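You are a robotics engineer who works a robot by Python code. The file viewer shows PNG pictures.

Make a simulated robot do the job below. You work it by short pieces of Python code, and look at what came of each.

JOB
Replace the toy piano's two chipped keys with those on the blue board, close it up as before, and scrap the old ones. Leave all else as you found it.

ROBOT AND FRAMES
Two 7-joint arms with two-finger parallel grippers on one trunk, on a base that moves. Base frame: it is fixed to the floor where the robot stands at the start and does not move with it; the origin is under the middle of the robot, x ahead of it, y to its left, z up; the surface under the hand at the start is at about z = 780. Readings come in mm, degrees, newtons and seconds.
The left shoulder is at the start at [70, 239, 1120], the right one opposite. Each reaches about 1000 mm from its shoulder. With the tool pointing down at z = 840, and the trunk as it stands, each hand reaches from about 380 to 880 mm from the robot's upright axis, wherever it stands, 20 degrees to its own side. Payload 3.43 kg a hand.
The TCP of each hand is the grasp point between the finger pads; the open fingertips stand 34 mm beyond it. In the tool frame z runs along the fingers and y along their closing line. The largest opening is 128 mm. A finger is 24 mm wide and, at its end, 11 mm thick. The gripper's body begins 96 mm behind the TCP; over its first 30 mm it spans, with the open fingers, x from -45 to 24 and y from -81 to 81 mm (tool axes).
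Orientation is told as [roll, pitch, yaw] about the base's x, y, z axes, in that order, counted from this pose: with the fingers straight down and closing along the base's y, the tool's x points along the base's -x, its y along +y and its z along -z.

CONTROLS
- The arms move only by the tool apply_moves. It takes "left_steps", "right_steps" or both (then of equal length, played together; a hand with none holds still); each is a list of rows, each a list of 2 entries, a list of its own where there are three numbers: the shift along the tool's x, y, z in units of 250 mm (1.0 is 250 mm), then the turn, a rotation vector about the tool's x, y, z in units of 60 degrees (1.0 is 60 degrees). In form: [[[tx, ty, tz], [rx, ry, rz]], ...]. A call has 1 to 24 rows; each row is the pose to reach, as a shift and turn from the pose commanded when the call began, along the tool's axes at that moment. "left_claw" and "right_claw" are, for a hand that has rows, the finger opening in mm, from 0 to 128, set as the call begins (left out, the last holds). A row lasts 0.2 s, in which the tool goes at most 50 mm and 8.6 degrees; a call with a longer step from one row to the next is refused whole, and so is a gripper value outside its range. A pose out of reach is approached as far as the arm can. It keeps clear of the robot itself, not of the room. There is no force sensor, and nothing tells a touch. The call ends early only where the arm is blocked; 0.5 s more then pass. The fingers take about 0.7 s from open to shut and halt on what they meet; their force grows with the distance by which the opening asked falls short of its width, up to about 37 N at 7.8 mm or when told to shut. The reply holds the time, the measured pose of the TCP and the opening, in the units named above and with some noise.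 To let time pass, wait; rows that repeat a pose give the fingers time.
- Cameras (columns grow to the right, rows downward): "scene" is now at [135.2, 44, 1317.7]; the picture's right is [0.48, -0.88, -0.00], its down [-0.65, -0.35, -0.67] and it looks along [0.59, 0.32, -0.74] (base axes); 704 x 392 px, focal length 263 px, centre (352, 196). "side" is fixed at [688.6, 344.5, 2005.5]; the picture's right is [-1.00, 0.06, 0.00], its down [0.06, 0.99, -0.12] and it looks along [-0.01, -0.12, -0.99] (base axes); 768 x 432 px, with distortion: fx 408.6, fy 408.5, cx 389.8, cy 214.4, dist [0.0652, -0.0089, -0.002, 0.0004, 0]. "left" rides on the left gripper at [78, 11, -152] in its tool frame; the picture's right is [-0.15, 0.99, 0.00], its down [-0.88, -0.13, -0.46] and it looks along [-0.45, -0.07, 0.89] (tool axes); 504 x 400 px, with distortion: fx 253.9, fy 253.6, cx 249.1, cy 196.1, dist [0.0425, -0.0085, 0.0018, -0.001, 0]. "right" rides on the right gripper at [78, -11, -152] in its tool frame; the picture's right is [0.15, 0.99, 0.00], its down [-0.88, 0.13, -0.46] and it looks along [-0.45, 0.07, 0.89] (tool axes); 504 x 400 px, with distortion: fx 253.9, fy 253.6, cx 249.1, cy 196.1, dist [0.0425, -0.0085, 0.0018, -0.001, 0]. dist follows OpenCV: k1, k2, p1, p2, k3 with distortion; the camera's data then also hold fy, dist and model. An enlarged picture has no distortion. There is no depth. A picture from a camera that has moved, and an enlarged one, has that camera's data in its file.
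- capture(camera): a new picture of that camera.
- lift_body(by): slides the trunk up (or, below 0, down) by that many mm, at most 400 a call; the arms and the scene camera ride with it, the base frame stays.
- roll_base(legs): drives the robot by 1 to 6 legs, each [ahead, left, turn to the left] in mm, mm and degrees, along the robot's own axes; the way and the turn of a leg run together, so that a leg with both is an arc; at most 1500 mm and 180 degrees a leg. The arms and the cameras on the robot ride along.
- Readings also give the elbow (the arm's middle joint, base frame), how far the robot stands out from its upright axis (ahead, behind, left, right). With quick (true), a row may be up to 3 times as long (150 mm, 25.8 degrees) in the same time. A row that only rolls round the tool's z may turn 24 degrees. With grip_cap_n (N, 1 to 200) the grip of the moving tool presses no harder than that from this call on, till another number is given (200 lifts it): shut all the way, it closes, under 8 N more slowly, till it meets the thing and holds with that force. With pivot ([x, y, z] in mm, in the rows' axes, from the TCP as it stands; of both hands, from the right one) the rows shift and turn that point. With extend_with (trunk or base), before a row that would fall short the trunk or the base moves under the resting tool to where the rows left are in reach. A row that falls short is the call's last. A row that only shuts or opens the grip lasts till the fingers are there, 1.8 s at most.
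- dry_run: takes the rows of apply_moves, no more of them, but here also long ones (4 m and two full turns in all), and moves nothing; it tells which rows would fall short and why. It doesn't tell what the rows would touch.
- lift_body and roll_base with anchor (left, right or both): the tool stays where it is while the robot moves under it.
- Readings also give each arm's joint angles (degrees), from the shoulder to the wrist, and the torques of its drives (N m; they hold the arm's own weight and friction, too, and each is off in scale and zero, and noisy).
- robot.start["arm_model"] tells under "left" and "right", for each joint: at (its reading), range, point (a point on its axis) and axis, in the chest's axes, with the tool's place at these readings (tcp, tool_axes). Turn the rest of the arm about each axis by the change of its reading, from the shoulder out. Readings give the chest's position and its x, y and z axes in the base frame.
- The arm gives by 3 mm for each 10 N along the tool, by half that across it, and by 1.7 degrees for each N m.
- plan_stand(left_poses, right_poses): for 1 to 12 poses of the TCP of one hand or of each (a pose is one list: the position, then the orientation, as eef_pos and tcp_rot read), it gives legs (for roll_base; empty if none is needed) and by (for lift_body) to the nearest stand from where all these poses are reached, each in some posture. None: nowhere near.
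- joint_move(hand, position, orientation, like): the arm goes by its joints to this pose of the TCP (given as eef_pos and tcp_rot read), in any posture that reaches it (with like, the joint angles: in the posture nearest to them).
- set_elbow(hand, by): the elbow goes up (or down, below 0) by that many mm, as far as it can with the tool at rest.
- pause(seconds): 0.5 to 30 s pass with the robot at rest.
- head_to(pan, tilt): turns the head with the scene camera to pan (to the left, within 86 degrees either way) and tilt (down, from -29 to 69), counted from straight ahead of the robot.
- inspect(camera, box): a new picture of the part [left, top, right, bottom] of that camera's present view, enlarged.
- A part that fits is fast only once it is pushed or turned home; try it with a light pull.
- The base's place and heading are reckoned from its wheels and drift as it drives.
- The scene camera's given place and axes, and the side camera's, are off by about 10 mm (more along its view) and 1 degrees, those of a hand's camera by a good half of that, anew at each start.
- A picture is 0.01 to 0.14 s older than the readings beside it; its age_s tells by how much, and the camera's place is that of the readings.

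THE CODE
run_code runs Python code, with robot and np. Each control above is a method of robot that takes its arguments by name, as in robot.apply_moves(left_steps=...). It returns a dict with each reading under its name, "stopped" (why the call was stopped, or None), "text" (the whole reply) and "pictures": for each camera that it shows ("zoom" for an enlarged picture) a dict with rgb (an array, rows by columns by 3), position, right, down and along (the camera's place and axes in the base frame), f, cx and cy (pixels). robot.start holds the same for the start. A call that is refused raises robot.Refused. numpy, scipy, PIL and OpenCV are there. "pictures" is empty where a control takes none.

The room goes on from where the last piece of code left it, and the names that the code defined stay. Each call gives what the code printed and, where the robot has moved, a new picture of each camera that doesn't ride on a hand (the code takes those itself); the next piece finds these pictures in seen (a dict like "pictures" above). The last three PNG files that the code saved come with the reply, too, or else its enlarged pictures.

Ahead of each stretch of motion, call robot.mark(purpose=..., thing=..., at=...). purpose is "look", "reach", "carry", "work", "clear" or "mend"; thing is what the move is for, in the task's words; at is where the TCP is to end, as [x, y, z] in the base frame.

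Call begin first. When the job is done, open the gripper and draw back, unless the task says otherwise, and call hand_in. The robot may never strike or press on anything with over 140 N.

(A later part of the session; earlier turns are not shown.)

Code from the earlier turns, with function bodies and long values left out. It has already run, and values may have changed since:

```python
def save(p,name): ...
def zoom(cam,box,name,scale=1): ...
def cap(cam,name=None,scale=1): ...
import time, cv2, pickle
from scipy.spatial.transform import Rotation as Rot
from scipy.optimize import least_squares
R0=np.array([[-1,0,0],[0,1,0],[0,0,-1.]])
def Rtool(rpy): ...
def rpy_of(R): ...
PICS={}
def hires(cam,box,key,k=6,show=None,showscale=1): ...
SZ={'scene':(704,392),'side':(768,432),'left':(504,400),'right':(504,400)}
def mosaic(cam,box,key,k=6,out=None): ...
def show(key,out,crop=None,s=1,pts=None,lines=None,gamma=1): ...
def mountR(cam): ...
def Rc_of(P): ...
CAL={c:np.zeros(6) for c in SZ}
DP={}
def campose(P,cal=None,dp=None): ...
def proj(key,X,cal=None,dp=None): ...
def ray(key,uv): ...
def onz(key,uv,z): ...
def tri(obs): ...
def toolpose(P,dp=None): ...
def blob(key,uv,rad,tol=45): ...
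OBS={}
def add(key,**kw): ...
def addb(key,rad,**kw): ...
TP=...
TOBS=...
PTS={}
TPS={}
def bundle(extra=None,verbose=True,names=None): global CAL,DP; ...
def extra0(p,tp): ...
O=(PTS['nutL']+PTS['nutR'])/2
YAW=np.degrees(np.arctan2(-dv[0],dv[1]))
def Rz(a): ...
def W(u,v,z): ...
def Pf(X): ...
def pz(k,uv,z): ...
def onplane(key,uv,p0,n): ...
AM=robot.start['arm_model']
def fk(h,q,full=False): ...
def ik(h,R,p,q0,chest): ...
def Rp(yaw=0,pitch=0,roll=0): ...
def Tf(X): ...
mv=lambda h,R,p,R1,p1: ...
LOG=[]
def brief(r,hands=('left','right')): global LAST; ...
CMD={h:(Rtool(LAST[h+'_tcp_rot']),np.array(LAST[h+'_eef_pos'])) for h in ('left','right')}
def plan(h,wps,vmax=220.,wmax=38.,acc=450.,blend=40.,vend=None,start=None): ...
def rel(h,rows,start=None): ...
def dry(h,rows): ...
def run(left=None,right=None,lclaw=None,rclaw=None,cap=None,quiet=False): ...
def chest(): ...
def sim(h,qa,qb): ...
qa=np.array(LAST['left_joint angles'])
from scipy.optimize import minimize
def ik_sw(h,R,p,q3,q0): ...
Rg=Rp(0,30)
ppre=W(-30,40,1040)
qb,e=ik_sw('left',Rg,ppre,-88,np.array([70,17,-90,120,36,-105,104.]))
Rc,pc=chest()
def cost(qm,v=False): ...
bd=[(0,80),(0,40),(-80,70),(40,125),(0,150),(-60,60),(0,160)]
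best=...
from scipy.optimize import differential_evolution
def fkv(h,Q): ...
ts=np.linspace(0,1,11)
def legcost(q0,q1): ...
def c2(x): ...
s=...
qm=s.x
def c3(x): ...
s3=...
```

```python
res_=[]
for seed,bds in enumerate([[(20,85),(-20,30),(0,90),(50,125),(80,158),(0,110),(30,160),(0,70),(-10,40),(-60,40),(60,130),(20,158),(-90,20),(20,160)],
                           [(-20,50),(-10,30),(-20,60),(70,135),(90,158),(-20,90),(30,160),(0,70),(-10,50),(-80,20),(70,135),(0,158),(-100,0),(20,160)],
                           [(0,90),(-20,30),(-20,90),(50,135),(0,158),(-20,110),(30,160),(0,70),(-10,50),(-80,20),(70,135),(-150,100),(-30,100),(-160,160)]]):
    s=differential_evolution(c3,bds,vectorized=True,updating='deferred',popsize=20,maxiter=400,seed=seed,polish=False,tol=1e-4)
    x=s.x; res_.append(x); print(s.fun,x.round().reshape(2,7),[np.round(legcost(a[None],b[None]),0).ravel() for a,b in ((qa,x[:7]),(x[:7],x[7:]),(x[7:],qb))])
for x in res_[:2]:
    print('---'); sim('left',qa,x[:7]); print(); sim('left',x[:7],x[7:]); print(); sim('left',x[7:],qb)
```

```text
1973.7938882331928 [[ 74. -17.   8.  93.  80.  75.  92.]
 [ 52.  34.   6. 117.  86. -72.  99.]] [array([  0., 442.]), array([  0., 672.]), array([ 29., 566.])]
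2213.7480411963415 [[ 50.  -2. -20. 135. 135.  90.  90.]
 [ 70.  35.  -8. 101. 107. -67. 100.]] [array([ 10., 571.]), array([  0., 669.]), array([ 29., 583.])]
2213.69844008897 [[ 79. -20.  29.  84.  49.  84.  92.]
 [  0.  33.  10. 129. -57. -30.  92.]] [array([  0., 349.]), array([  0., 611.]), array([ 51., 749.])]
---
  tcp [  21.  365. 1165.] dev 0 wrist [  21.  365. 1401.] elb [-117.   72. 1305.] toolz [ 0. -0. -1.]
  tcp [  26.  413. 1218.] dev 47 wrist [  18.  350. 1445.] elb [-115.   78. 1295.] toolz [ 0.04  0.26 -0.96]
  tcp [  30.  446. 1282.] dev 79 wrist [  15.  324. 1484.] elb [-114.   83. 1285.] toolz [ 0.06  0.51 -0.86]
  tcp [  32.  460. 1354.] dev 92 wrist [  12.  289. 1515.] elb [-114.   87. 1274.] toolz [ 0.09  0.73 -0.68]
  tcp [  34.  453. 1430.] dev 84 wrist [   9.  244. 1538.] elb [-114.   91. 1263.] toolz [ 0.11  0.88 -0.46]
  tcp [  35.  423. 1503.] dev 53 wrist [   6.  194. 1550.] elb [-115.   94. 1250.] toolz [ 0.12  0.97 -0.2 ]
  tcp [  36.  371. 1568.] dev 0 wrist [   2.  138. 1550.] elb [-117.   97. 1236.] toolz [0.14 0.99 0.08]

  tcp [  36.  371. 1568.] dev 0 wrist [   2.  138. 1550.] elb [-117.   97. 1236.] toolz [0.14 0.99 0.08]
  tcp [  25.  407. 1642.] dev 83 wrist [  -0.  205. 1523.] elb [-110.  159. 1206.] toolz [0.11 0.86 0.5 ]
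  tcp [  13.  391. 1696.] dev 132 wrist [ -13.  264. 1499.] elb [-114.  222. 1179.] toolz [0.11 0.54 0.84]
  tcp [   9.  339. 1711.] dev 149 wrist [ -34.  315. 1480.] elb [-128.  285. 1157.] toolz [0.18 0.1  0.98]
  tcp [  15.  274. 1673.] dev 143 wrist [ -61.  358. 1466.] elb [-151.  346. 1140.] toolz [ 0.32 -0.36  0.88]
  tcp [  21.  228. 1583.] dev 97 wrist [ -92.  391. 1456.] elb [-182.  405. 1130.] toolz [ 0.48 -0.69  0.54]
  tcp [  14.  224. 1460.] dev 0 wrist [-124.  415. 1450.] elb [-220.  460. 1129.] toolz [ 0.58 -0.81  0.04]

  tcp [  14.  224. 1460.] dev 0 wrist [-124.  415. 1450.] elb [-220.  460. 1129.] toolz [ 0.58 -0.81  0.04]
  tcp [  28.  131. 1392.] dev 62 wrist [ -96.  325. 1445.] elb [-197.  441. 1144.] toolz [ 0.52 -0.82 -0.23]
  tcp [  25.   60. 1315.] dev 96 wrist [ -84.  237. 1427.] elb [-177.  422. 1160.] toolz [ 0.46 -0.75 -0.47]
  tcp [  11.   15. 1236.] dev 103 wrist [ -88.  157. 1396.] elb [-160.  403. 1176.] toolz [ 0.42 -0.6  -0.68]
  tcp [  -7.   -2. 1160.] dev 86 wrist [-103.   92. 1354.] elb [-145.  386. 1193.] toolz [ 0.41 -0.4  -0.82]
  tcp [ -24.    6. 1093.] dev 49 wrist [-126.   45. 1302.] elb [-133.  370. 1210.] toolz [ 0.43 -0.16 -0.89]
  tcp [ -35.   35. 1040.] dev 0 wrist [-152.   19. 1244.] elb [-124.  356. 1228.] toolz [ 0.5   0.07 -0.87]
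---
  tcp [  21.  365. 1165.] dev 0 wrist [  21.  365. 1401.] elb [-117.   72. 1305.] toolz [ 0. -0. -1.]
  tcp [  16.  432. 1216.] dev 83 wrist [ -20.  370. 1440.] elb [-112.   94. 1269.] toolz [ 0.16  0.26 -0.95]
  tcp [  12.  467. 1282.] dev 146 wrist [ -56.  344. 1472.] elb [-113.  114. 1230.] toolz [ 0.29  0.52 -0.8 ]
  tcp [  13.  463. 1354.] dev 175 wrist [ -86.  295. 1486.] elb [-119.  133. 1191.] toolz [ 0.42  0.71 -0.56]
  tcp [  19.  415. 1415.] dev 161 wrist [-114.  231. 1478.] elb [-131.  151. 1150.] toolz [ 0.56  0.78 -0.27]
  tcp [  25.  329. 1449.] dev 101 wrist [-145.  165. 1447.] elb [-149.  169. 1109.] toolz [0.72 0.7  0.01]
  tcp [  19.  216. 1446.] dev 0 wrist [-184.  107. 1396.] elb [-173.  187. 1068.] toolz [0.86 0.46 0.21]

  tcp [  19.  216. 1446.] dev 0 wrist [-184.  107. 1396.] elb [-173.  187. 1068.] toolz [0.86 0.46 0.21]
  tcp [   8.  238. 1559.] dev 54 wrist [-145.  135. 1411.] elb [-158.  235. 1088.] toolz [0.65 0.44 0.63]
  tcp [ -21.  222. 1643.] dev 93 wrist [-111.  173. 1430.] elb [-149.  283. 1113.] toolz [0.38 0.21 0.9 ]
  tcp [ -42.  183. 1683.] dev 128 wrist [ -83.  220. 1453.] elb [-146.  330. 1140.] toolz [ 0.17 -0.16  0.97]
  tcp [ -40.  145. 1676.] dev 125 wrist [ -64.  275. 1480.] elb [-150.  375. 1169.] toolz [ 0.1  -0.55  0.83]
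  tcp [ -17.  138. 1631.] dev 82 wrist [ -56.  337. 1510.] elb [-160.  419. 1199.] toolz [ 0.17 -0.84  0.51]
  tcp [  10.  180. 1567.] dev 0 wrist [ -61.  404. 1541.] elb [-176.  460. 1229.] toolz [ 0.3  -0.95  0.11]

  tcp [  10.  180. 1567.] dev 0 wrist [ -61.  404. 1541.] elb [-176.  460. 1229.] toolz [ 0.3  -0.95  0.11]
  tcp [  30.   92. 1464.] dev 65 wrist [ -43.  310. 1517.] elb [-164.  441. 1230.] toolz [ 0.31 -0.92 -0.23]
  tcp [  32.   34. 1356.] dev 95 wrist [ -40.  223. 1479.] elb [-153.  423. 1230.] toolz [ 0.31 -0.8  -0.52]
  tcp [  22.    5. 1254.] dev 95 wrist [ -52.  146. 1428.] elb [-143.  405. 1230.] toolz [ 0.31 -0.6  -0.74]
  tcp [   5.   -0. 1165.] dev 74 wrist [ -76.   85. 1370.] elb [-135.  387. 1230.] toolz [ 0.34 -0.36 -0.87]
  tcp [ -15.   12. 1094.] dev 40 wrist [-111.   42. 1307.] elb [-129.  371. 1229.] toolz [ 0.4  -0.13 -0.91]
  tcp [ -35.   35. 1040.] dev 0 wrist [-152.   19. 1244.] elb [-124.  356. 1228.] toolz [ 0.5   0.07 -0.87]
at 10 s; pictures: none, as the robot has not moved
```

```python
ppre=W(-40,70,1050)
qb,e=ik_sw('left',Rg,ppre,-86,np.array([70,17,-90,120,36,-105,104.])); print(qb.round(),e)
def legcost(q0,q1):
    N=len(q1); Q=(q0[:,None]+(q1-q0)[:,None]*ts[None,:,None]).reshape(-1,7)
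    Rt,pt,pts=fkv('left',Q); B=lambda x:Tf(x@Rc.T+pc).reshape(N,-1,3)
    X=B(pt+Rt[:,:,2]*20); H=B(pt-Rt[:,:,2]*120); Wr=B(pts[5]); E=B(pts[3]); P=B(pt); Q=Q.reshape(N,-1,7); m=lambda x:np.maximum(x,0)
    A=P[:,:1];D=P[:,-1:]-A;L=np.linalg.norm(D,axis=2,keepdims=True); s=np.clip(((P-A)*D).sum(2,keepdims=True)/L**2,0,1)
    dev=np.linalg.norm(P-A-s*D,axis=2); v=m(dev-175)+m(np.minimum(P[:,:1,2],P[:,-1:,2])-30-P[...,2])
    for y,rr,sf in ((X,100,90),(H,115,105),(Wr,85,110)):
        v=v+m(np.minimum(y[...,0]-(sf-rr),y[...,2]-(1375-rr)))+m(y[...,1]-(555-rr))+m(-110+rr-y[...,1])
        v=v+m(np.minimum(952+rr-y[...,2],60+rr-y[...,1])-25)+m(-330+rr-y[...,0])
    v=v+m(E[...,1]-450)+m(np.minimum(940-E[...,2],E[...,0]+330))+6*m(np.minimum(0,-24+(86-Q[...,0])*0.6)-Q[...,1])
    return v.sum(1),np.linalg.norm(np.diff(P,axis=1),axis=2).sum(1)*0.6+np.abs(q1-q0).max(1)*2+np.abs(q1-q0).sum(1)*.3
s=differential_evolution(c3,[(50,110),(-20,30),(-30,90),(70,135),(30,158),(0,110),(30,160),(20,90),(-10,50),(-60,40),(70,135),(20,158),(-100,0),(20,160)],vectorized=True,updating='deferred',popsize=20,maxiter=500,seed=1,polish=False,tol=1e-4)
x=s.x; print(s.fun,x.round().reshape(2,7),[np.round(legcost(a[None],b[None]),0).ravel() for a,b in ((qa,x[:7]),(x[:7],x[7:]),(x[7:],qb))])
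sim('left',qa,x[:7]); print(); sim('left',x[:7],x[7:]); print(); sim('left',x[7:],qb)
FLIP=[x[:7],x[7:],qb]
```

```text
[  76.   27.  -86.  129.   50. -104.  104.] 3.159618743879636e-13
2054.7086919382837 [[ 56.  -6. -23. 134.  92. 110.  96.]
 [ 20.  33.  -7. 126.  86. -68.  97.]] [array([ 35., 490.]), array([  0., 857.]), array([  0., 361.])]
  tcp [  21.  365. 1165.] dev 0 wrist [  21.  365. 1401.] elb [-117.   72. 1305.] toolz [ 0. -0. -1.]
  tcp [  -9.  420. 1223.] dev 70 wrist [ -20.  363. 1452.] elb [-113.   89. 1276.] toolz [ 0.05  0.24 -0.97]
  tcp [ -37.  443. 1286.] dev 110 wrist [ -57.  330. 1492.] elb [-113.  105. 1246.] toolz [ 0.09  0.48 -0.87]
  tcp [ -60.  436. 1343.] dev 119 wrist [ -91.  274. 1513.] elb [-116.  119. 1213.] toolz [ 0.13  0.69 -0.72]
  tcp [ -78.  403. 1388.] dev 99 wrist [-122.  205. 1509.] elb [-124.  132. 1179.] toolz [ 0.19  0.84 -0.51]
  tcp [ -91.  352. 1413.] dev 58 wrist [-157.  135. 1480.] elb [-135.  145. 1143.] toolz [ 0.28  0.92 -0.28]
  tcp [-104.  291. 1417.] dev 0 wrist [-197.   75. 1431.] elb [-152.  159. 1106.] toolz [ 0.4   0.92 -0.06]

  tcp [-104.  291. 1417.] dev 0 wrist [-197.   75. 1431.] elb [-152.  159. 1106.] toolz [ 0.4   0.92 -0.06]
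  tcp [-111.  316. 1494.] dev 81 wrist [-165.  111. 1391.] elb [-172.  209. 1067.] toolz [0.23 0.87 0.44]
  tcp [-103.  274. 1546.] dev 130 wrist [-142.  150. 1349.] elb [-201.  260. 1035.] toolz [0.16 0.53 0.83]
  tcp [ -73.  193. 1537.] dev 158 wrist [-128.  192. 1308.] elb [-236.  310. 1010.] toolz [0.23 0.   0.97]
  tcp [ -36.  114. 1452.] dev 177 wrist [-123.  236. 1269.] elb [-277.  359.  994.] toolz [ 0.37 -0.51  0.77]
  tcp [ -21.   80. 1305.] dev 128 wrist [-125.  280. 1235.] elb [-319.  406.  989.] toolz [ 0.44 -0.85  0.29]
  tcp [ -53.  114. 1138.] dev 0 wrist [-133.  325. 1208.] elb [-363.  450.  993.] toolz [ 0.34 -0.89 -0.3 ]

  tcp [ -53.  114. 1138.] dev 0 wrist [-133.  325. 1208.] elb [-363.  450.  993.] toolz [ 0.34 -0.89 -0.3 ]
  tcp [ -65.   56. 1119.] dev 43 wrist [-119.  258. 1229.] elb [-310.  437. 1015.] toolz [ 0.23 -0.86 -0.47]
  tcp [ -78.   18. 1098.] dev 69 wrist [-117.  196. 1248.] elb [-261.  424. 1045.] toolz [ 0.16 -0.75 -0.64]
  tcp [ -86.    2. 1075.] dev 76 wrist [-124.  141. 1261.] elb [-219.  412. 1082.] toolz [ 0.16 -0.59 -0.79]
  tcp [ -84.    6. 1056.] dev 68 wrist [-138.   97. 1266.] elb [-183.  401. 1126.] toolz [ 0.23 -0.39 -0.89]
  tcp [ -71.   28. 1046.] dev 42 wrist [-153.   65. 1264.] elb [-155.  392. 1175.] toolz [ 0.35 -0.16 -0.92]
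  tcp [ -49.   64. 1050.] dev 0 wrist [-166.   48. 1254.] elb [-134.  383. 1227.] toolz [ 0.5   0.07 -0.87]
at 10 s; pictures: none, as the robot has not moved
```

```python
robot.mark(purpose='reach',thing='music stand',at=ppre.round().tolist())
for i,q in enumerate(FLIP):
    Rt,pt=fk('left',q); R=Rc@Rt; p=Rc@pt+pc
    if i==2: R,p=Rg,ppre
    U,_,Vt=np.linalg.svd(R); R=U@Vt
    r=robot.joint_move(hand='left',position=p.tolist(),orientation=rpy_of(R).tolist(),like=[float(v) for v in q]); brief(r,['left'])
    CMD['left']=(R,p)
    if r['stopped'] or np.abs(np.array(r['left_joint angles'])-q).max()>30: print(r['text']); break
```

```text
t 15.4 stopped stopped (left hand): the arm was blocked; the commanded pose is now the measured one base [66.0, -36.4, 20.5] chest [73.0, -35.7, 1321.3] out [675.0, 299.0, 615.0, 548.0]
  left uvz [-173.7  151.3 1409.9] rpy [ 84.8   3.9 124.6] gap 127.9 q [ 73.  45. -47. 108. -13.  84.  30.] elbow(bench) [-208.  505. 1251.]
t: 15.4
left_eef_pos: [389.8, 239.6, 1409.9]
left_tcp_rot: [84.8, 3.9, 153.3]
left_finger_gap: 127.9
left_joint angles: [73.4, 45.4, -46.8, 107.5, -12.7, 84.5, 29.9]
left_joint torques: [21.25, 2.68, 5.28, 1.55, 0.6, -0.77, 0.01]
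left_elbow: [241.1, 588.9, 1250.7]
right_eef_pos: [720.7, -4.4, 1057.9]
right_tcp_rot: [0.0, -0.1, -0.3]
right_finger_gap: 127.9
right_joint angles: [88.4, 37.9, -91.4, 99.4, -92.0, 87.7, -97.7]
right_joint torques: [27.03, -0.22, 9.97, 0.02, 0.01, -0.11, 0.15]
right_elbow: [636.4, -333.8, 1310.5]
trunk travel left (down, up): [-801.0, 139.0]
robot x, y, heading: [66.0, -36.4, 20.5]
stands out: [675.0, 299.0, 615.0, 548.0]
chest position: [73.0, -35.7, 1321.3]
chest axes: [[0.9372, 0.3488, -0.0042], [-0.3488, 0.9372, -0.0001], [0.0039, 0.0016, 1.0]]
head pan, tilt: [0.1, 54.9]
stopped (left hand): the arm was blocked; the commanded pose is now the measured one
at 15 s; pictures: scene, side
```

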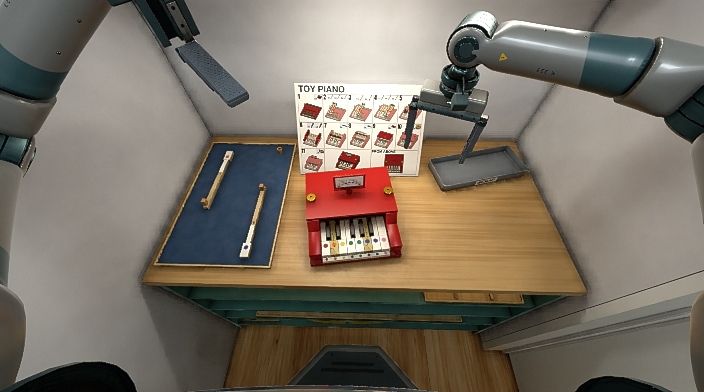

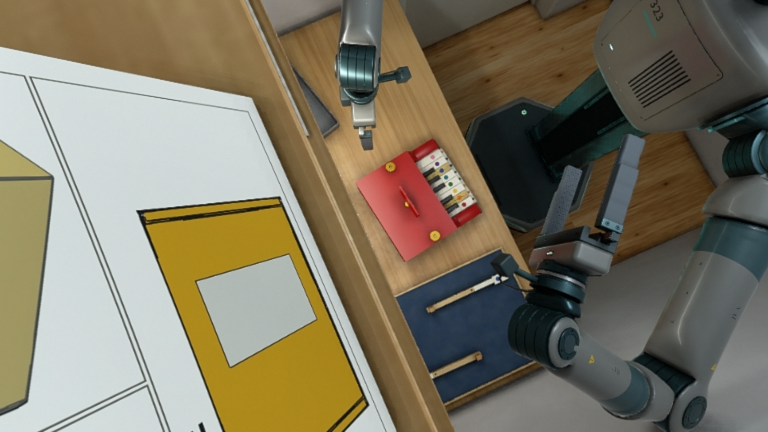

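```python
CMD['left']=(Rtool(LAST['left_tcp_rot']),np.array(LAST['left_eef_pos']))
def jac(h,q):
    m=AM[h]; R=np.eye(3); t=np.zeros(3); P=[];A=[]
    for i in range(7):
        p=np.array(m['point'][i]); a=np.array(m['axis'][i]); a=a/np.linalg.norm(a)
        P.append(R@p+t); A.append(R@a); Ri=cv2.Rodrigues(a*np.radians(q[i]-m['at'][i]))[0]; t=R@(p-Ri@p)+t; R=R@Ri
    Rt=R@np.array(m['tool_axes']).T; pt=R@np.array(m['tcp'])+t
    J=np.array([np.r_[np.cross(A[i],pt-P[i]),300*A[i]] for i in range(7)]).T*np.pi/180
    return Rt,pt,J,P
def follow(h,q,poses,ch=None,n=4):
    """least joint motion through poses (base frame)"""
    Rc,pc=ch or chest(); q=np.array(q,float); out=[]
    for R,p in poses:
        for it in range(12):
            Rt,pt,J,P=jac(h,q); e=np.r_[Rc.T@(p-pc)-pt,300*Rot.from_matrix(Rc.T@R@Rt.T).as_rotvec()]
            if np.linalg.norm(e)<.2: break
            dq=J.T@np.linalg.solve(J@J.T+1e-3*np.eye(6),e); q=q+dq*min(1,3/np.abs(dq).max())
        P=jac(h,q)[3]; out.append((q.copy(),Tf(Rc@P[3]+pc),Tf(Rc@P[5]+pc)))
    return out
I=(np.eye(3),np.zeros(3))
for h in ('right','left'):
    qs=[np.array(AM[h]['at']),np.array(LOG[0][h+'_joint angles']),np.array(LOG[1][h+'_joint angles'])]
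    for a,b_ in zip(qs[:-1],qs[1:]):
        o=follow(h,a,[fk(h,a+(b_-a)*t) for t in np.linspace(0,1,12)],I); print(h,o[-1][0].round(1),b_)
q0=np.array(LAST['left_joint angles']); Rc,pc=chest()
print('now wrist',Tf(Rc@fk('left',q0,True)[2][5]+pc).round())
qb2,e=ik_sw('left',Rg,ppre,-86,np.array([70,17,-90,120,-130,105,-76.])); print(qb2.round()); sim('left',q0,qb2)
mosaic('side',[600,330,768,432],'tmp',k=5,out='a.png')
```

```text
right [105.1  35.7 -85.8  93.6 -77.  101.9 -99.7] [104.5  35.7 -84.8  93.6 -77.5 102.5 -99.6]
right [ 88.8  38.  -91.8  99.6 -91.8  87.4 -97.7] [ 88.5  38.  -91.4  99.6 -92.   87.7 -97.7]
left [106.2 -19.3  70.8  81.   77.5 116.4  92. ] [106.5 -19.4  71.3  81.   77.2 116.   92.1]
left [ 90.2 -24.6  77.8  95.5  88.7 102.5  88.2] [ 86.5 -23.7  72.3  95.5  91.8 106.8  88.2]
now wrist [ -27.  285. 1435.]
[  76.   27.  -86.  129. -131.  104.  -77.]
  tcp [-199.  125. 1412.] dev 0 wrist [ -27.  285. 1435.] elb [-208.  505. 1253.] toolz [-0.73 -0.68 -0.09]
  tcp [-193.   86. 1305.] dev 41 wrist [ -35.  231. 1404.] elb [-192.  486. 1248.] toolz [-0.67 -0.61 -0.42]
  tcp [-177.   71. 1207.] dev 62 wrist [ -50.  182. 1373.] elb [-178.  466. 1243.] toolz [-0.54 -0.47 -0.7 ]
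  tcp [-151.   71. 1130.] dev 65 wrist [ -72.  138. 1341.] elb [-165.  446. 1238.] toolz [-0.34 -0.29 -0.9 ]
  tcp [-117.   74. 1077.] dev 53 wrist [ -99.  101. 1311.] elb [-154.  425. 1234.] toolz [-0.08 -0.11 -0.99]
  tcp [ -81.   74. 1051.] dev 30 wrist [-131.   70. 1282.] elb [-144.  404. 1230.] toolz [ 0.21  0.02 -0.98]
  tcp [ -49.   64. 1050.] dev 0 wrist [-166.   48. 1254.] elb [-135.  383. 1227.] toolz [ 0.5   0.07 -0.87]
at 15 s; pictures: a.png
```

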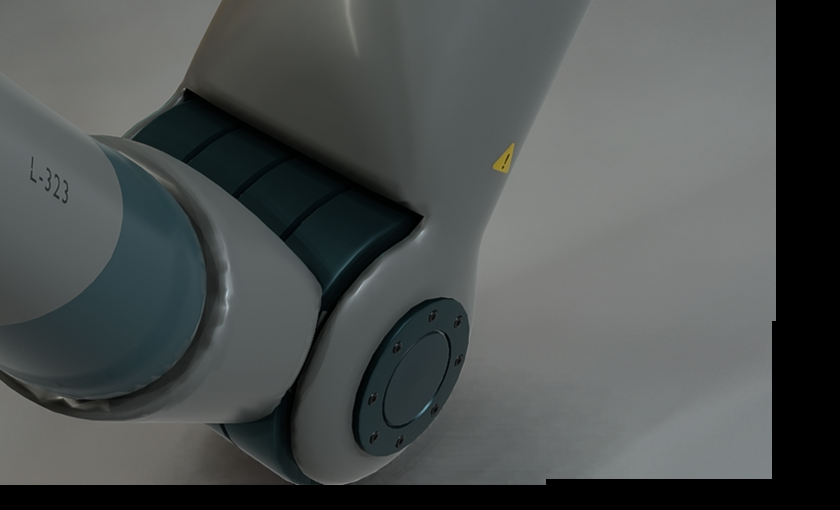

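```python
def check(h,rows,q=None,v=True):
    q=LAST[h+'_joint angles'] if q is None else q
    o=follow(h,q,rows); Q=np.array([x[0] for x in o]); E=np.array([x[1] for x in o]); Wr=np.array([x[2] for x in o]); rg=np.array(AM[h]['range'])
    mar=np.minimum(Q-rg[:,0],rg[:,1]-Q).min(0)
    if v: print(h,len(rows),'rows; end q',Q[-1].round(),'margins',mar.round(),'elbow b',E[:,1].min().round(),E[:,1].max().round(),'zmin',E[:,2].min().round(),'end elbow',E[-1].round())
    ok=mar.min()>0 and E[:,1].max()<472 and E[:,1].min()>-550 and not np.any((Wr[:,0]>60)&(Wr[:,2]>1305))
    return ok,Q,E
def orth(R): U,_,Vt=np.linalg.svd(R); return U@Vt
wps=[]
for t in (.25,.5,.75):
    Rt,pt=fk('left',q0+(qb2-q0)*t); wps.append((orth(Rc@Rt),Rc@pt+pc,80))
pg=W(9,0,938); ppre=pg-75*Rg[:,2]
wps+=[(Rg,W(-50,30,1040),60),(Rg,ppre)]
rows=plan('left',wps,wmax=41); ok,Q,E=check('left',rows); print(E[:,1].round()); dry('left',rows)
```

```text
left 24 rows; end q [  73.   18.  -89.  117. -136.  101.  -77.] margins [96. 41. 58. 19. 28.  7. 95.] elbow b 317.0 501.0 zmin 1197.0 end elbow [-121.  317. 1198.]
[501. 493. 484. 476. 468. 460. 452. 444. 437. 431. 424. 418. 413. 409. 403. 397. 389. 379. 368. 357. 346. 332. 321. 317.]
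left 24 every row is in reach
at 15 s; pictures: scene, side
```

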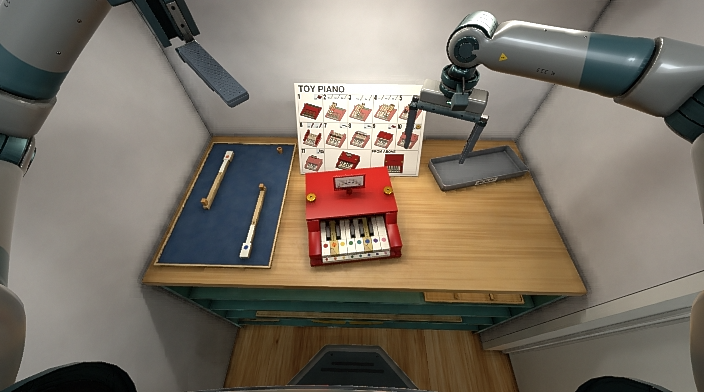

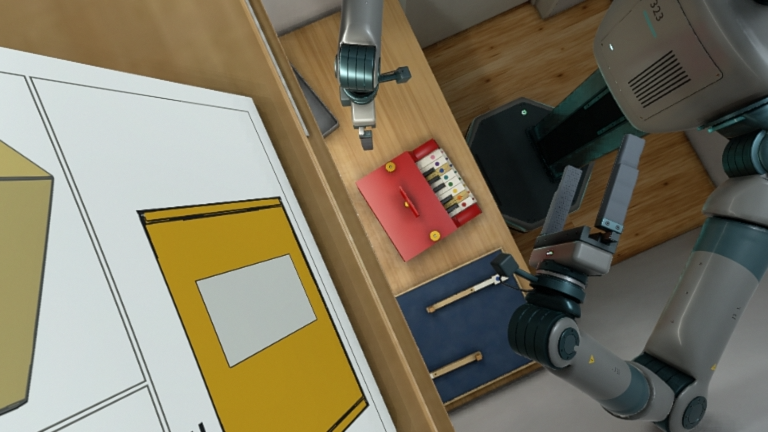

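```python
mosaic('scene',[145,132,305,275],'s3b',out='a.png'); mosaic('scene',[295,160,410,275],'s3a'); PICS['s3a']['view']=PICS['s3b']['view']='s3'
mosaic('side',[350,130,490,270],'sd2'); PICS['sd2']['view']='sd'
mosaic('side',[390,240,560,415],'sd3'); PICS['sd3']['view']='sd'
robot.mark(purpose='reach',thing='music stand',at=ppre.round().tolist())
r=run(left=rows,lclaw=116)
mosaic('left',[60,0,440,270],'l2',k=3,out='b.png')
```

```text
t 21.3 stopped None base [66.0, -36.5, 20.5] chest [73.8, -36.8, 1322.5] out [675.0, 299.0, 400.0, 549.0]
  left uvz [ -29.4   -2.3 1002.5] rpy [ -0.3 -29.9  -0.1] gap 116.1 q [  79.   17.  -96.  118. -132.   97.  -71.] elbow(bench) [-110.  313. 1237.]
   read-cmd [-0.9 -2.3 -0.5] [-0.26  0.1  -0.27] tq [23.78, 0.11, 6.81, 3.49, -0.77, 0.08, 0.13]
at 21 s; pictures: scene, side, a.png, b.png
```

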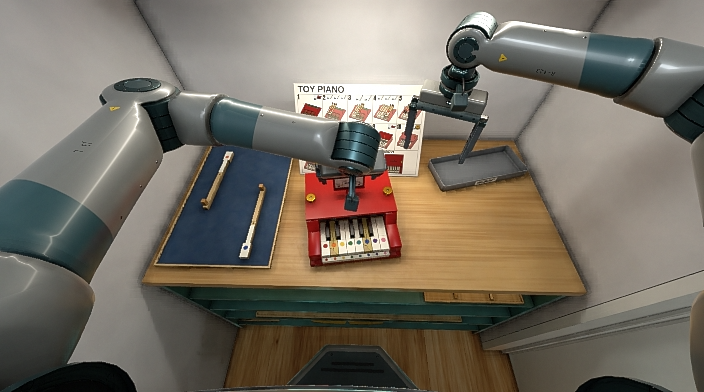

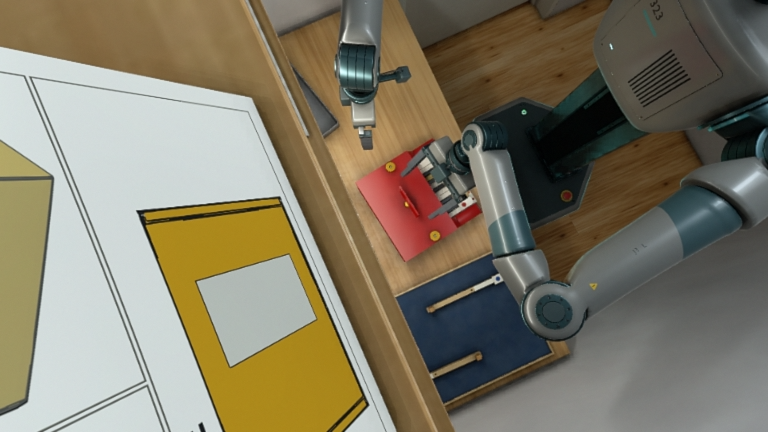

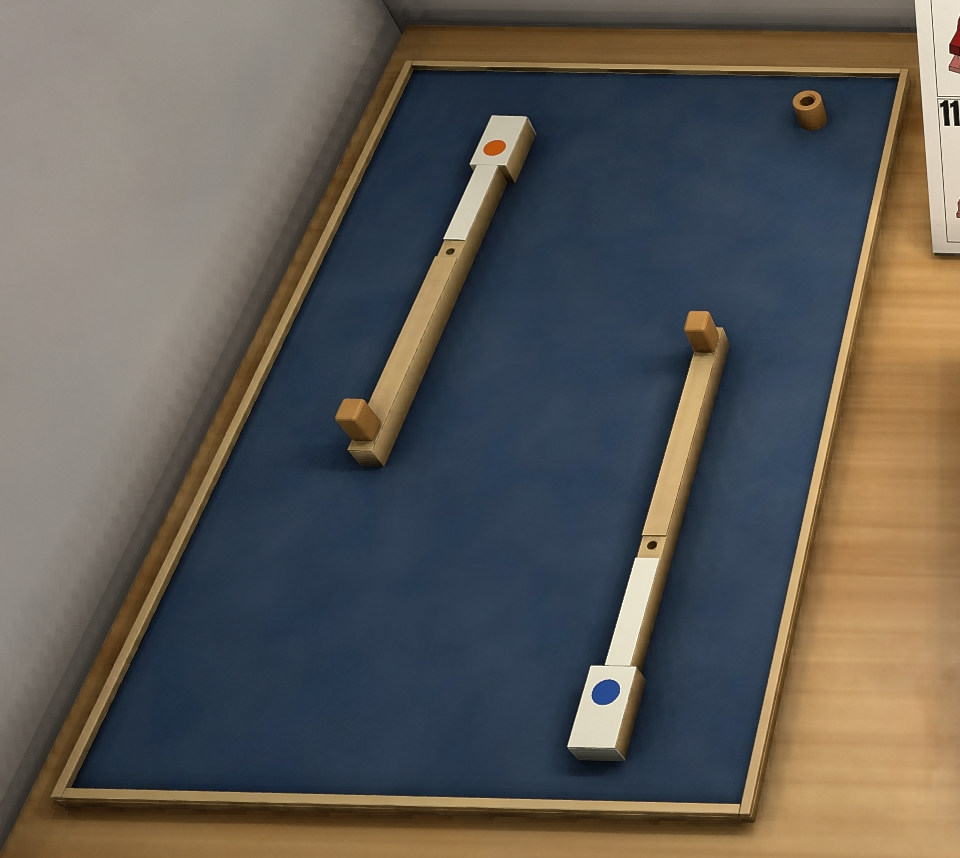

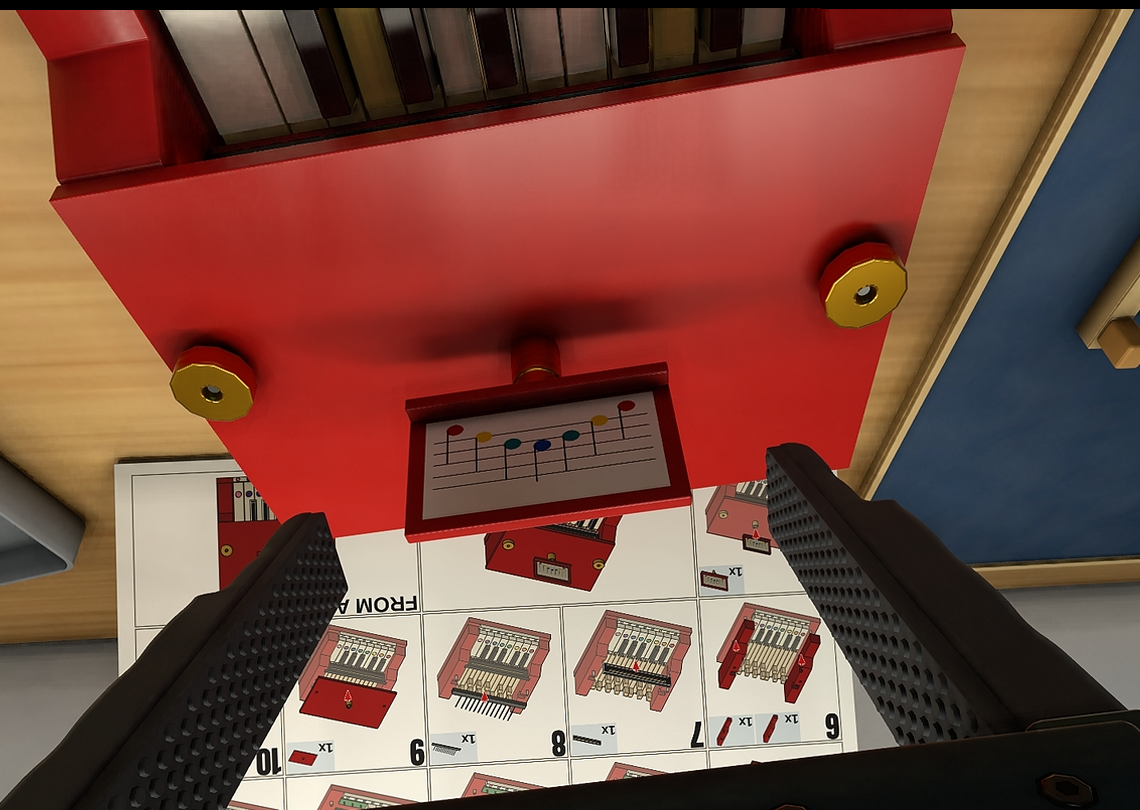

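```python
G=np.zeros(3); OLDV={'sc','l0','r0','sd'}
def gmat(g): return Rz(g[2]),np.array([g[0],g[1],0.])
def applyG(P,R,C,g):
    if P.get('view',P['key']) in OLDV or P['cam']=='side':
        Rg_,tg=gmat(g); return Rg_@R,Rg_@C+tg
    return R,C
def campose(P,cal=None,dp=None):
    cal=CAL[P['cam']] if cal is None else cal
    if dp is None: dp=DP.get(P.get('view',P['key']),np.zeros(6))
    R=Rc_of(P); C=P['position']+R@(cal[:3]+dp[:3])
    return applyG(P,R@Rot.from_rotvec(np.radians(cal[3:]+dp[3:])).as_matrix(),C,G)
from scipy.sparse import lil_matrix
def bundle(extra=None,verbose=True):
    global G
    names=[n for n in OBS if len({PICS[k].get('view',k) for k in OBS[n]})>=2]
    cams=list(SZ)
    used=sorted({k for n in names for k in OBS[n]}|{t[1] for t in TOBS}|{t[3] for t in TOBS})
    views=sorted({PICS[k].get('view',k) for k in used if PICS[k]['cam']!='side'})
    tn=list(TP)
    x0=np.concatenate([G,np.concatenate([CAL[c] for c in cams]),np.concatenate([DP.get(v,np.zeros(6)) for v in views]),
        np.concatenate([PTS[n] if n in PTS else tri(list(OBS[n].items())) for n in names]),np.concatenate([TPS.get(n,np.array(TP[n][1],float)) for n in tn])])
    def unpack(x):
        i=3;cal={};dp={}
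        for c in cams: cal[c]=x[i:i+6]; i+=6
        for v in views: dp[v]=x[i:i+6]; i+=6
        pts={n:x[i+3*j:i+3*j+3] for j,n in enumerate(names)}; i+=3*len(names)
        tp={n:x[i+3*j:i+3*j+3] for j,n in enumerate(tn)}
        return x[:3],cal,dp,pts,tp
    Z6=np.zeros(6); RC={k:Rc_of(PICS[k]) for k in used}; MT={c:mountR(c) for c in ('left','right')}
    ob=[(n,k,uv) for n in names for k,uv in OBS[n].items()]; ki={k:i for i,k in enumerate(used)}
    KI=np.array([ki[k] for _,k,_ in ob]+[ki[t[1]] for t in TOBS]); UV=np.array([uv for _,_,uv in ob]+[t[2] for t in TOBS],float)
    FF=np.array([[PICS[k]['f'],PICS[k]['cx'],PICS[k]['cy']] for k in used])[KI]; SG=np.r_[np.full(len(ob),1.2),np.full(len(TOBS),2.5)]
    isold={k:(PICS[k].get('view',k) in OLDV or PICS[k]['cam']=='side') for k in used}
    def res(x,lab=False):
        g,cal,dp,pts,tp=unpack(x); Rg_=cv2.Rodrigues(np.array([0,0,np.radians(g[2])]))[0]; tg=np.array([g[0],g[1],0]); Rs=[];Cs=[]; tpose={}
        for k in used:
            P=PICS[k]; c=cal[P['cam']]+dp.get(P.get('view',k),Z6); R=RC[k]@cv2.Rodrigues(np.radians(c[3:]))[0]; C=P['position']+RC[k]@c[:3]
            if isold[k]: R,C=Rg_@R,Rg_@C+tg
            Rs.append(R);Cs.append(C)
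        X=[pts[n] for n,_,_ in ob]
        for t in TOBS:
            n,k,uv,tk=t[:4]
            if tk not in tpose:
                P=PICS[tk]; d=dp.get(P.get('view',tk),Z6); Rm,pm=MT[P['cam']]
                Rt=RC[tk]@cv2.Rodrigues(np.radians(d[3:]))[0]@Rm.T; pt=P['position']+RC[tk]@d[:3]-Rt@pm
                tpose[tk]=(Rg_@Rt,Rg_@pt+tg) if isold[tk] else (Rt,pt)
            Rt,pt=tpose[tk]; X.append(pt+Rt@(tp[n]+(np.array([0,np.sign(tp[n][1])*(t[4]-128)/2,0]) if len(t)>4 else 0)))
        q=np.einsum('ni,nij->nj',np.array(X)-np.array(Cs)[KI],np.array(Rs)[KI]); E=FF[:,:1]*q[:,:2]/q[:,2:]+FF[:,1:]-UV
        if lab: return E
        out=[(E/SG[:,None]).ravel(),g/np.array([8,8,1.])]
        for c in cams: out.append(cal[c]/np.array((10,10,15,1,1,1) if c in('scene','side') else (4,4,6,.5,.5,.5)))
        for v in views: out.append(dp[v]/np.array((.6,.6,.6,.12,.12,.12)))
        for n in tn: out.append((tp[n]-TP[n][1])/np.array(TP[n][2]))
        if extra: out.append(np.array(extra(pts,tp),float))
        return np.concatenate(out)
    s=least_squares(res,x0,loss='soft_l1',f_scale=2,x_scale='jac',max_nfev=40)
    g,cal,dp,pts,tp=unpack(s.x); G=g.copy(); CAL.update(cal); DP.update(dp); PTS.update(pts); TPS.update(tp)
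    E=res(s.x,True)
    if verbose:
        print('cost',round(s.cost,1),'rms',np.sqrt((E**2).sum(1).mean()).round(2),'G',G.round(2))
        for (n,k),e in zip([o[:2] for o in ob]+[t[:2] for t in TOBS],E):
            if np.linalg.norm(e)>3.5: print('  big',n,k,e.round(1))
        for c in cams: print(c,CAL[c].round(2))
    return s
addb('s2a',20,d1=(182,513),d3=(283,503),d4=(332,497),d5=(382,492),d7=(482,482),d8=(531,476))
add('s2a',lFL=(63,355),lFR=(615,301),lBL=(60,77),lBR=(549,36),nutL=(94,220),nutR=(557,177))
addb('s3b',20,nbdot=(605,692),nodot=(494,148))
add('s3b',nbhole=(652,545),nohole=(450,251),sock=(807,101),nbham=(698,318),noham=(351,409),bFR=(752,805),bBR=(909,69))
add('l2',lFR=(50,201),lFL=(965,47),lBL=(849,467),nutR=(211,392),nutL=(866,294),postBR=(115,464))
addb('l2',14,n1=(626,406),n4=(542,445),n7=(455,430))
addb('sc0',12,n1=(330,148),n4=(407,124),n7=(476,150)); addb('s2a',9,n1=(262,156),n4=(323,133),n7=(385,145))
addb('r0',25,n1=(1013,331),n4=(908,383),n7=(728,431))
TOBS+=[('lA','l2',(325,513),'l2',116.1),('lB','l2',(348,590),'l2',116.1),('lC','l2',(767,448),'l2',116.1),('lD','l2',(768,526),'l2',116.1)]
s=bundle(extra0)
def reframe():
    global O,YAW
    O=(PTS['nutL']+PTS['nutR'])/2; O[2]=0
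    dv=PTS['nutL']-PTS['nutR']+PTS['lFL']-PTS['lFR']+PTS['lBL']-PTS['lBR']+PTS['d1']-PTS['d8']; YAW=np.degrees(np.arctan2(-dv[0],dv[1])); print('O',O.round(1),'YAW',round(YAW,2))
reframe()
for n in PTS: print(n,Pf(PTS[n]).round(1),end='; ')
print(); print({v:DP[v].round(2) for v in DP})
print('tool by cam',Pf(toolpose(PICS['l2'],np.zeros(6))[1]).round(1),'read',Pf(LAST['left_eef_pos']).round(1),'cmd',Pf(CMD['left'][1]).round(1))
print((toolpose(PICS['l2'],np.zeros(6))[1]-LAST['left_eef_pos'])@CMD['left'][0])
```

```text
cost 62.8 rms 1.46 G [ 1.68 -1.04 -0.44]
  big lBR r1 [2.4 5.7]
  big bFR l0 [-0.2  4.8]
  big bFR s3b [-3.1  5.9]
  big trFL sc1 [3.7 0.9]
scene [ 1.82 -2.01  3.74  0.72 -0.78 -1.06]
side [ 0.94  0.58 12.94 -0.58  0.09 -0.1 ]
left [ 5.31  3.18 -1.24 -0.08  0.08  0.02]
right [-2.55  1.47 -3.65 -0.59  0.09 -0.47]
O [617.4 184.1   0. ] YAW 28.31
d1 [-127.    82.1  826.4]; d3 [-127.    35.1  826.4]; d4 [-126.9   11.6  826.4]; d5 [-126.9  -12.   826.4]; d7 [-126.8  -59.1  826.4]; d8 [-126.9  -82.6  826.4]; nbdot [-95.6 312.5 803.5]; lFL [-64.4 129.8 874.5]; lFR [ -64.2 -129.9  874.6]; lBL [104.3 129.6 874.6]; lBR [ 103.8 -130.4  874.4]; nutL [ -0.1 112.6 889. ]; nutR [   0.1 -112.6  889.1]; nbhole [-14.8 299.2 801.9]; sock [297.9 234.8 804.4]; nbham [112.7 281.4 824. ]; bFR [-157.2  244.9  788. ]; bBR [337.4 175.2 788. ]; postBR [ 125.4 -257.8  783.1]; trFL [  51.5 -325.8  812. ]; trBL [ 176.6 -312.4  811.5]; nohole [199.  437.1 801.9]; noham [ 72.8 457.  824. ]; n1 [ 12.9  29.7 910.9]; n4 [ 12.6   0.3 923.7]; n7 [ 12.6 -28.9 911.1]; 
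{'l0': array([-0.16,  0.32, -0.32, -0.03, -0.  ,  0.01]), 'r0': array([ 0.17, -0.17,  0.01, -0.  ,  0.03, -0.02]), 'sc': array([ 0.02, -0.01,  0.09, -0.04, -0.01,  0.02]), 'l2': array([-0.02, -0.25,  0.22,  0.03, -0.04, -0.01]), 's2': array([ 0.04, -0.16,  0.04,  0.05,  0.01, -0.08]), 's3': array([-0.05,  0.16, -0.13,  0.01, -0.01,  0.04])}
tool by cam [ -28.1    3.3 1004.3] read [ -28.8    4.2 1002.5] cmd [ -27.8    6.5 1003. ]
[-1.48438844 -0.86817402 -1.22706419]
at 21 s; pictures: none, as the robot has not moved
```

```python
Rg=Rp(0,30); pg=W(9,1.5,939.5)
robot.mark(purpose='reach',thing='music stand',at=pg.round().tolist())
rows=plan('left',[(Rg,pg)],vmax=120); check('left',rows); r=run(left=rows,lclaw=104)
mosaic('left',[110,40,400,290],'l3',k=3,out='a.png')
def toolinfo(key,h=None):
    P=PICS[key]; h=P['cam']; Rt,pt=toolpose(P,np.zeros(6)); e=Rot.from_matrix(Rz(-YAW)@Rt@R0.T).as_euler('xyz',degrees=True)
    print('tool by cam',Pf(pt).round(1),e.round(2),'read',Pf(LAST[h+'_eef_pos']).round(1),'cmd',Pf(CMD[h][1]).round(1))
toolinfo('l3')
show('l3','a.png',pts=proj('l3',[PTS['n1'],PTS['n4'],PTS['n7'],W(12.7,45.3,953),W(12.7,-44.7,953)]))
```

```text
left 5 rows; end q [  75.   17. -100.  108. -138.   88.  -76.] margins [92. 40. 47. 27. 26. 20. 96.] elbow b 319.0 321.0 zmin 1206.0 end elbow [-120.  319. 1206.]
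t 22.7 stopped None base [66.0, -36.5, 20.5] chest [73.9, -36.8, 1322.5] out [675.0, 299.0, 398.0, 549.0]
  left uvz [  7.6  -0.2 940.1] rpy [  0.1 -30.   -0.2] gap 104.0 q [  75.   17. -100.  109. -138.   89.  -75.] elbow(bench) [-116.  318. 1209.]
   read-cmd [-1.4 -1.7  0.6] [ 0.09 -0.   -0.16] tq [24.08, -0.1, 6.1, 3.4, -0.82, 0.05, 0.14]
tool by cam [  8.5  -0.8 942.5] [  0.05 -30.31  -0.17] read [  7.6  -0.2 940.1] cmd [  9.    1.5 939.5]
at 23 s; pictures: scene, side, a.png
```

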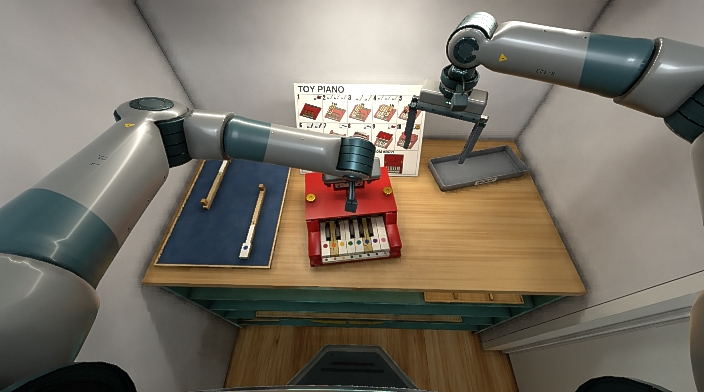

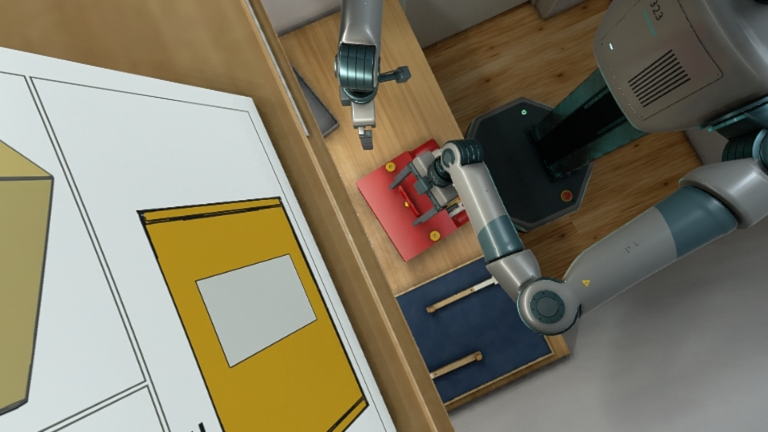

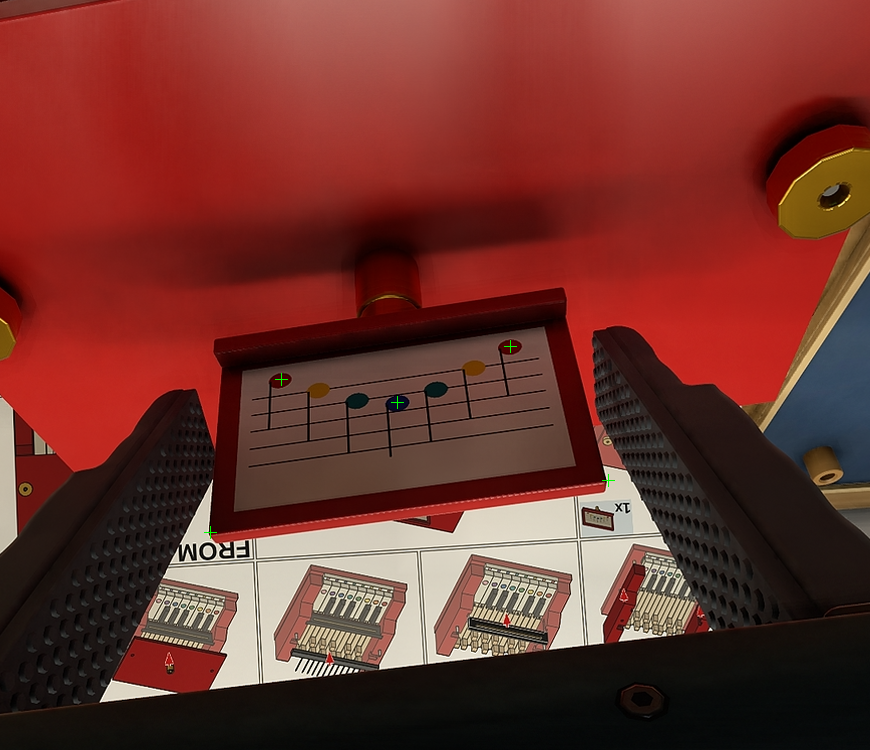

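```python
addb('l3',14,n1=(510,347),n4=(398,403),n7=(281,380)); add('l3',nutL=(834,196),sock=(827,477))
def shift(h,du=0,dv=0,dz=0): return CMD[h][1]+Rz(YAW)@np.array([du,dv,dz],float)
r=run(left=[(Rg,shift('left',dv=1.0))],lclaw=0,cap=18)
r=run(left=[CMD['left']]) if r['left_finger_gap']>92 else r
mosaic('left',[150,90,350,240],'l4',k=4); toolinfo('l4'); STAND_GRIP=(CMD['left'],toolpose(PICS['l4'],np.zeros(6)))
robot.mark(purpose='work',thing='music stand',at=shift('left',dz=32).round().tolist())
r=run(left=plan('left',[(Rg,shift('left',dz=32))],vmax=40))
mosaic('left',[150,60,350,240],'l5',k=4,out='a.png'); toolinfo('l5')
mosaic('right',[280,0,504,200],'r2',k=4,out='b.png')
```

```text
t 23.6 stopped None base [66.0, -36.5, 20.5] chest [73.8, -36.8, 1322.5] out [675.0, 299.0, 399.0, 549.0]
  left uvz [  7.2   1.2 940.1] rpy [  0.1 -30.   -0.2] gap 89.7 q [  75.   17. -100.  109. -138.   89.  -75.] elbow(bench) [-117.  320. 1207.]
   read-cmd [-1.8 -1.3  0.6] [ 0.09 -0.   -0.16] tq [24.05, -0.18, 6.69, 3.94, -0.85, -0.17, -0.03]
tool by cam [  8.    1.2 941.4] [  0.11 -30.12  -0.28] read [  7.2   1.2 940.1] cmd [  9.    2.5 939.5]
t 25.0 stopped None base [66.0, -36.5, 20.5] chest [73.8, -36.9, 1322.5] out [675.0, 299.0, 402.0, 549.0]
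  left uvz [  5.7   3.2 973.1] rpy [  0.2 -30.   -0.3] gap 89.4 q [  78.   18.  -98.  111. -135.   91.  -75.] elbow(bench) [-115.  322. 1231.]
   read-cmd [-3.3  0.7  1.6] [ 0.17 -0.   -0.21] tq [24.13, -0.99, 6.74, 2.69, -0.7, 0.19, 0.09]
tool by cam [  8.7   3.3 973.1] [  0.16 -30.23  -0.17] read [  5.7   3.2 973.1] cmd [  9.    2.5 971.5]
at 25 s; pictures: scene, side, a.png, b.png
```

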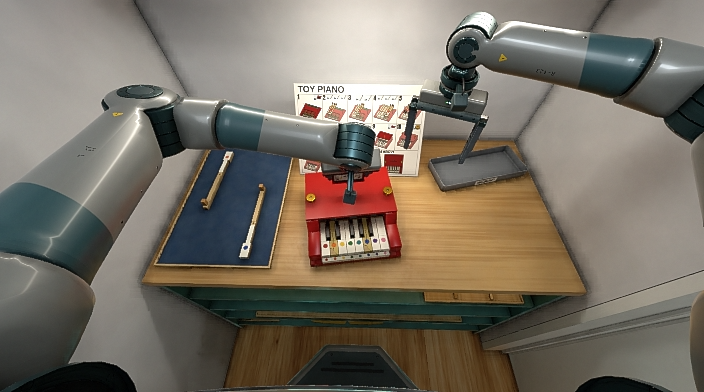

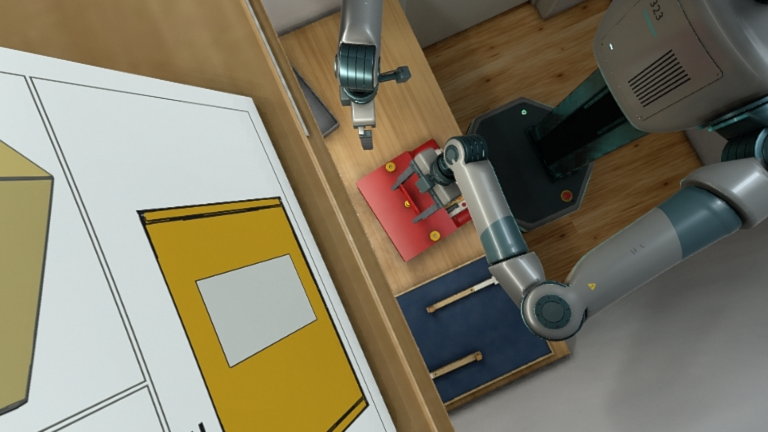

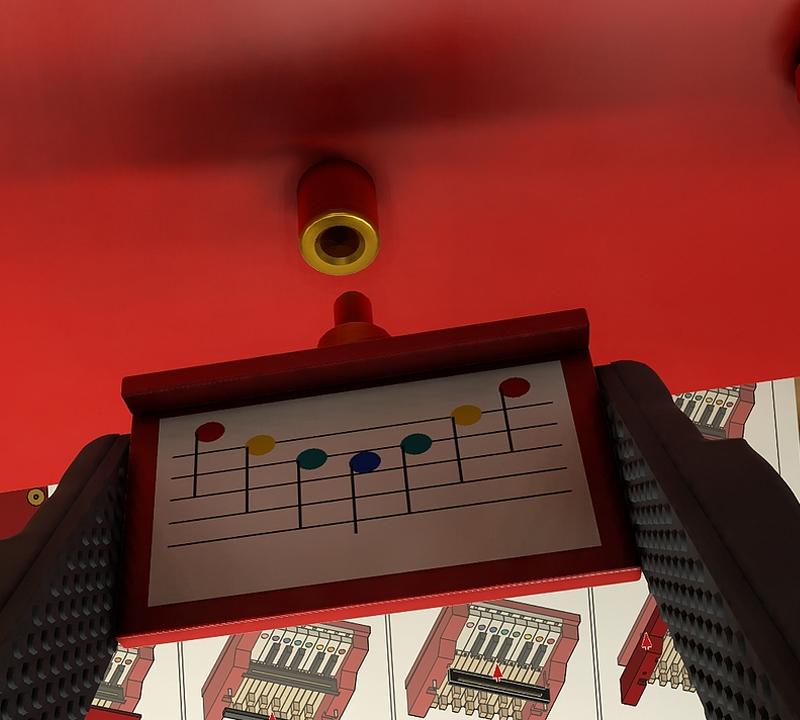

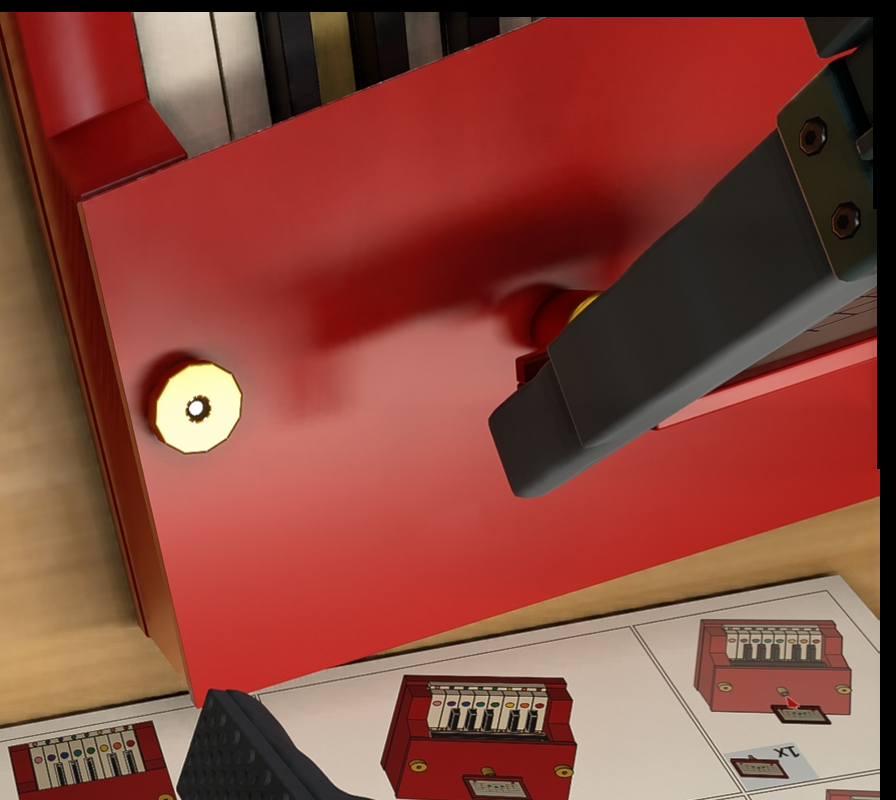

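```python
print([blob('l5',q,20) for q in [(514,387),(365,462),(209,432)]],[blob('l4',(q[0],q[1]-120),20) for q in [(514,387),(365,462),(209,432)]])
add('r2',lFR=(83,203),nutR=(198,408))
mosaic('side',[395,192,420,215],'sd4',k=6); PICS['sd4']['view']='sd'; show('sd4','a.png',s=5)
show('l5','b.png',crop=(270,140,420,360),s=4,gamma=.6)
```

```text
[(np.float64(514.1), np.float64(386.9)), (np.float64(364.5), np.float64(462.0)), (np.float64(209.2), np.float64(431.9))] [(np.float64(514.1), np.float64(267.2)), (np.float64(363.9), np.float64(342.5)), (np.float64(209.2), np.float64(312.2))]
at 25 s; pictures: a.png, b.png
```

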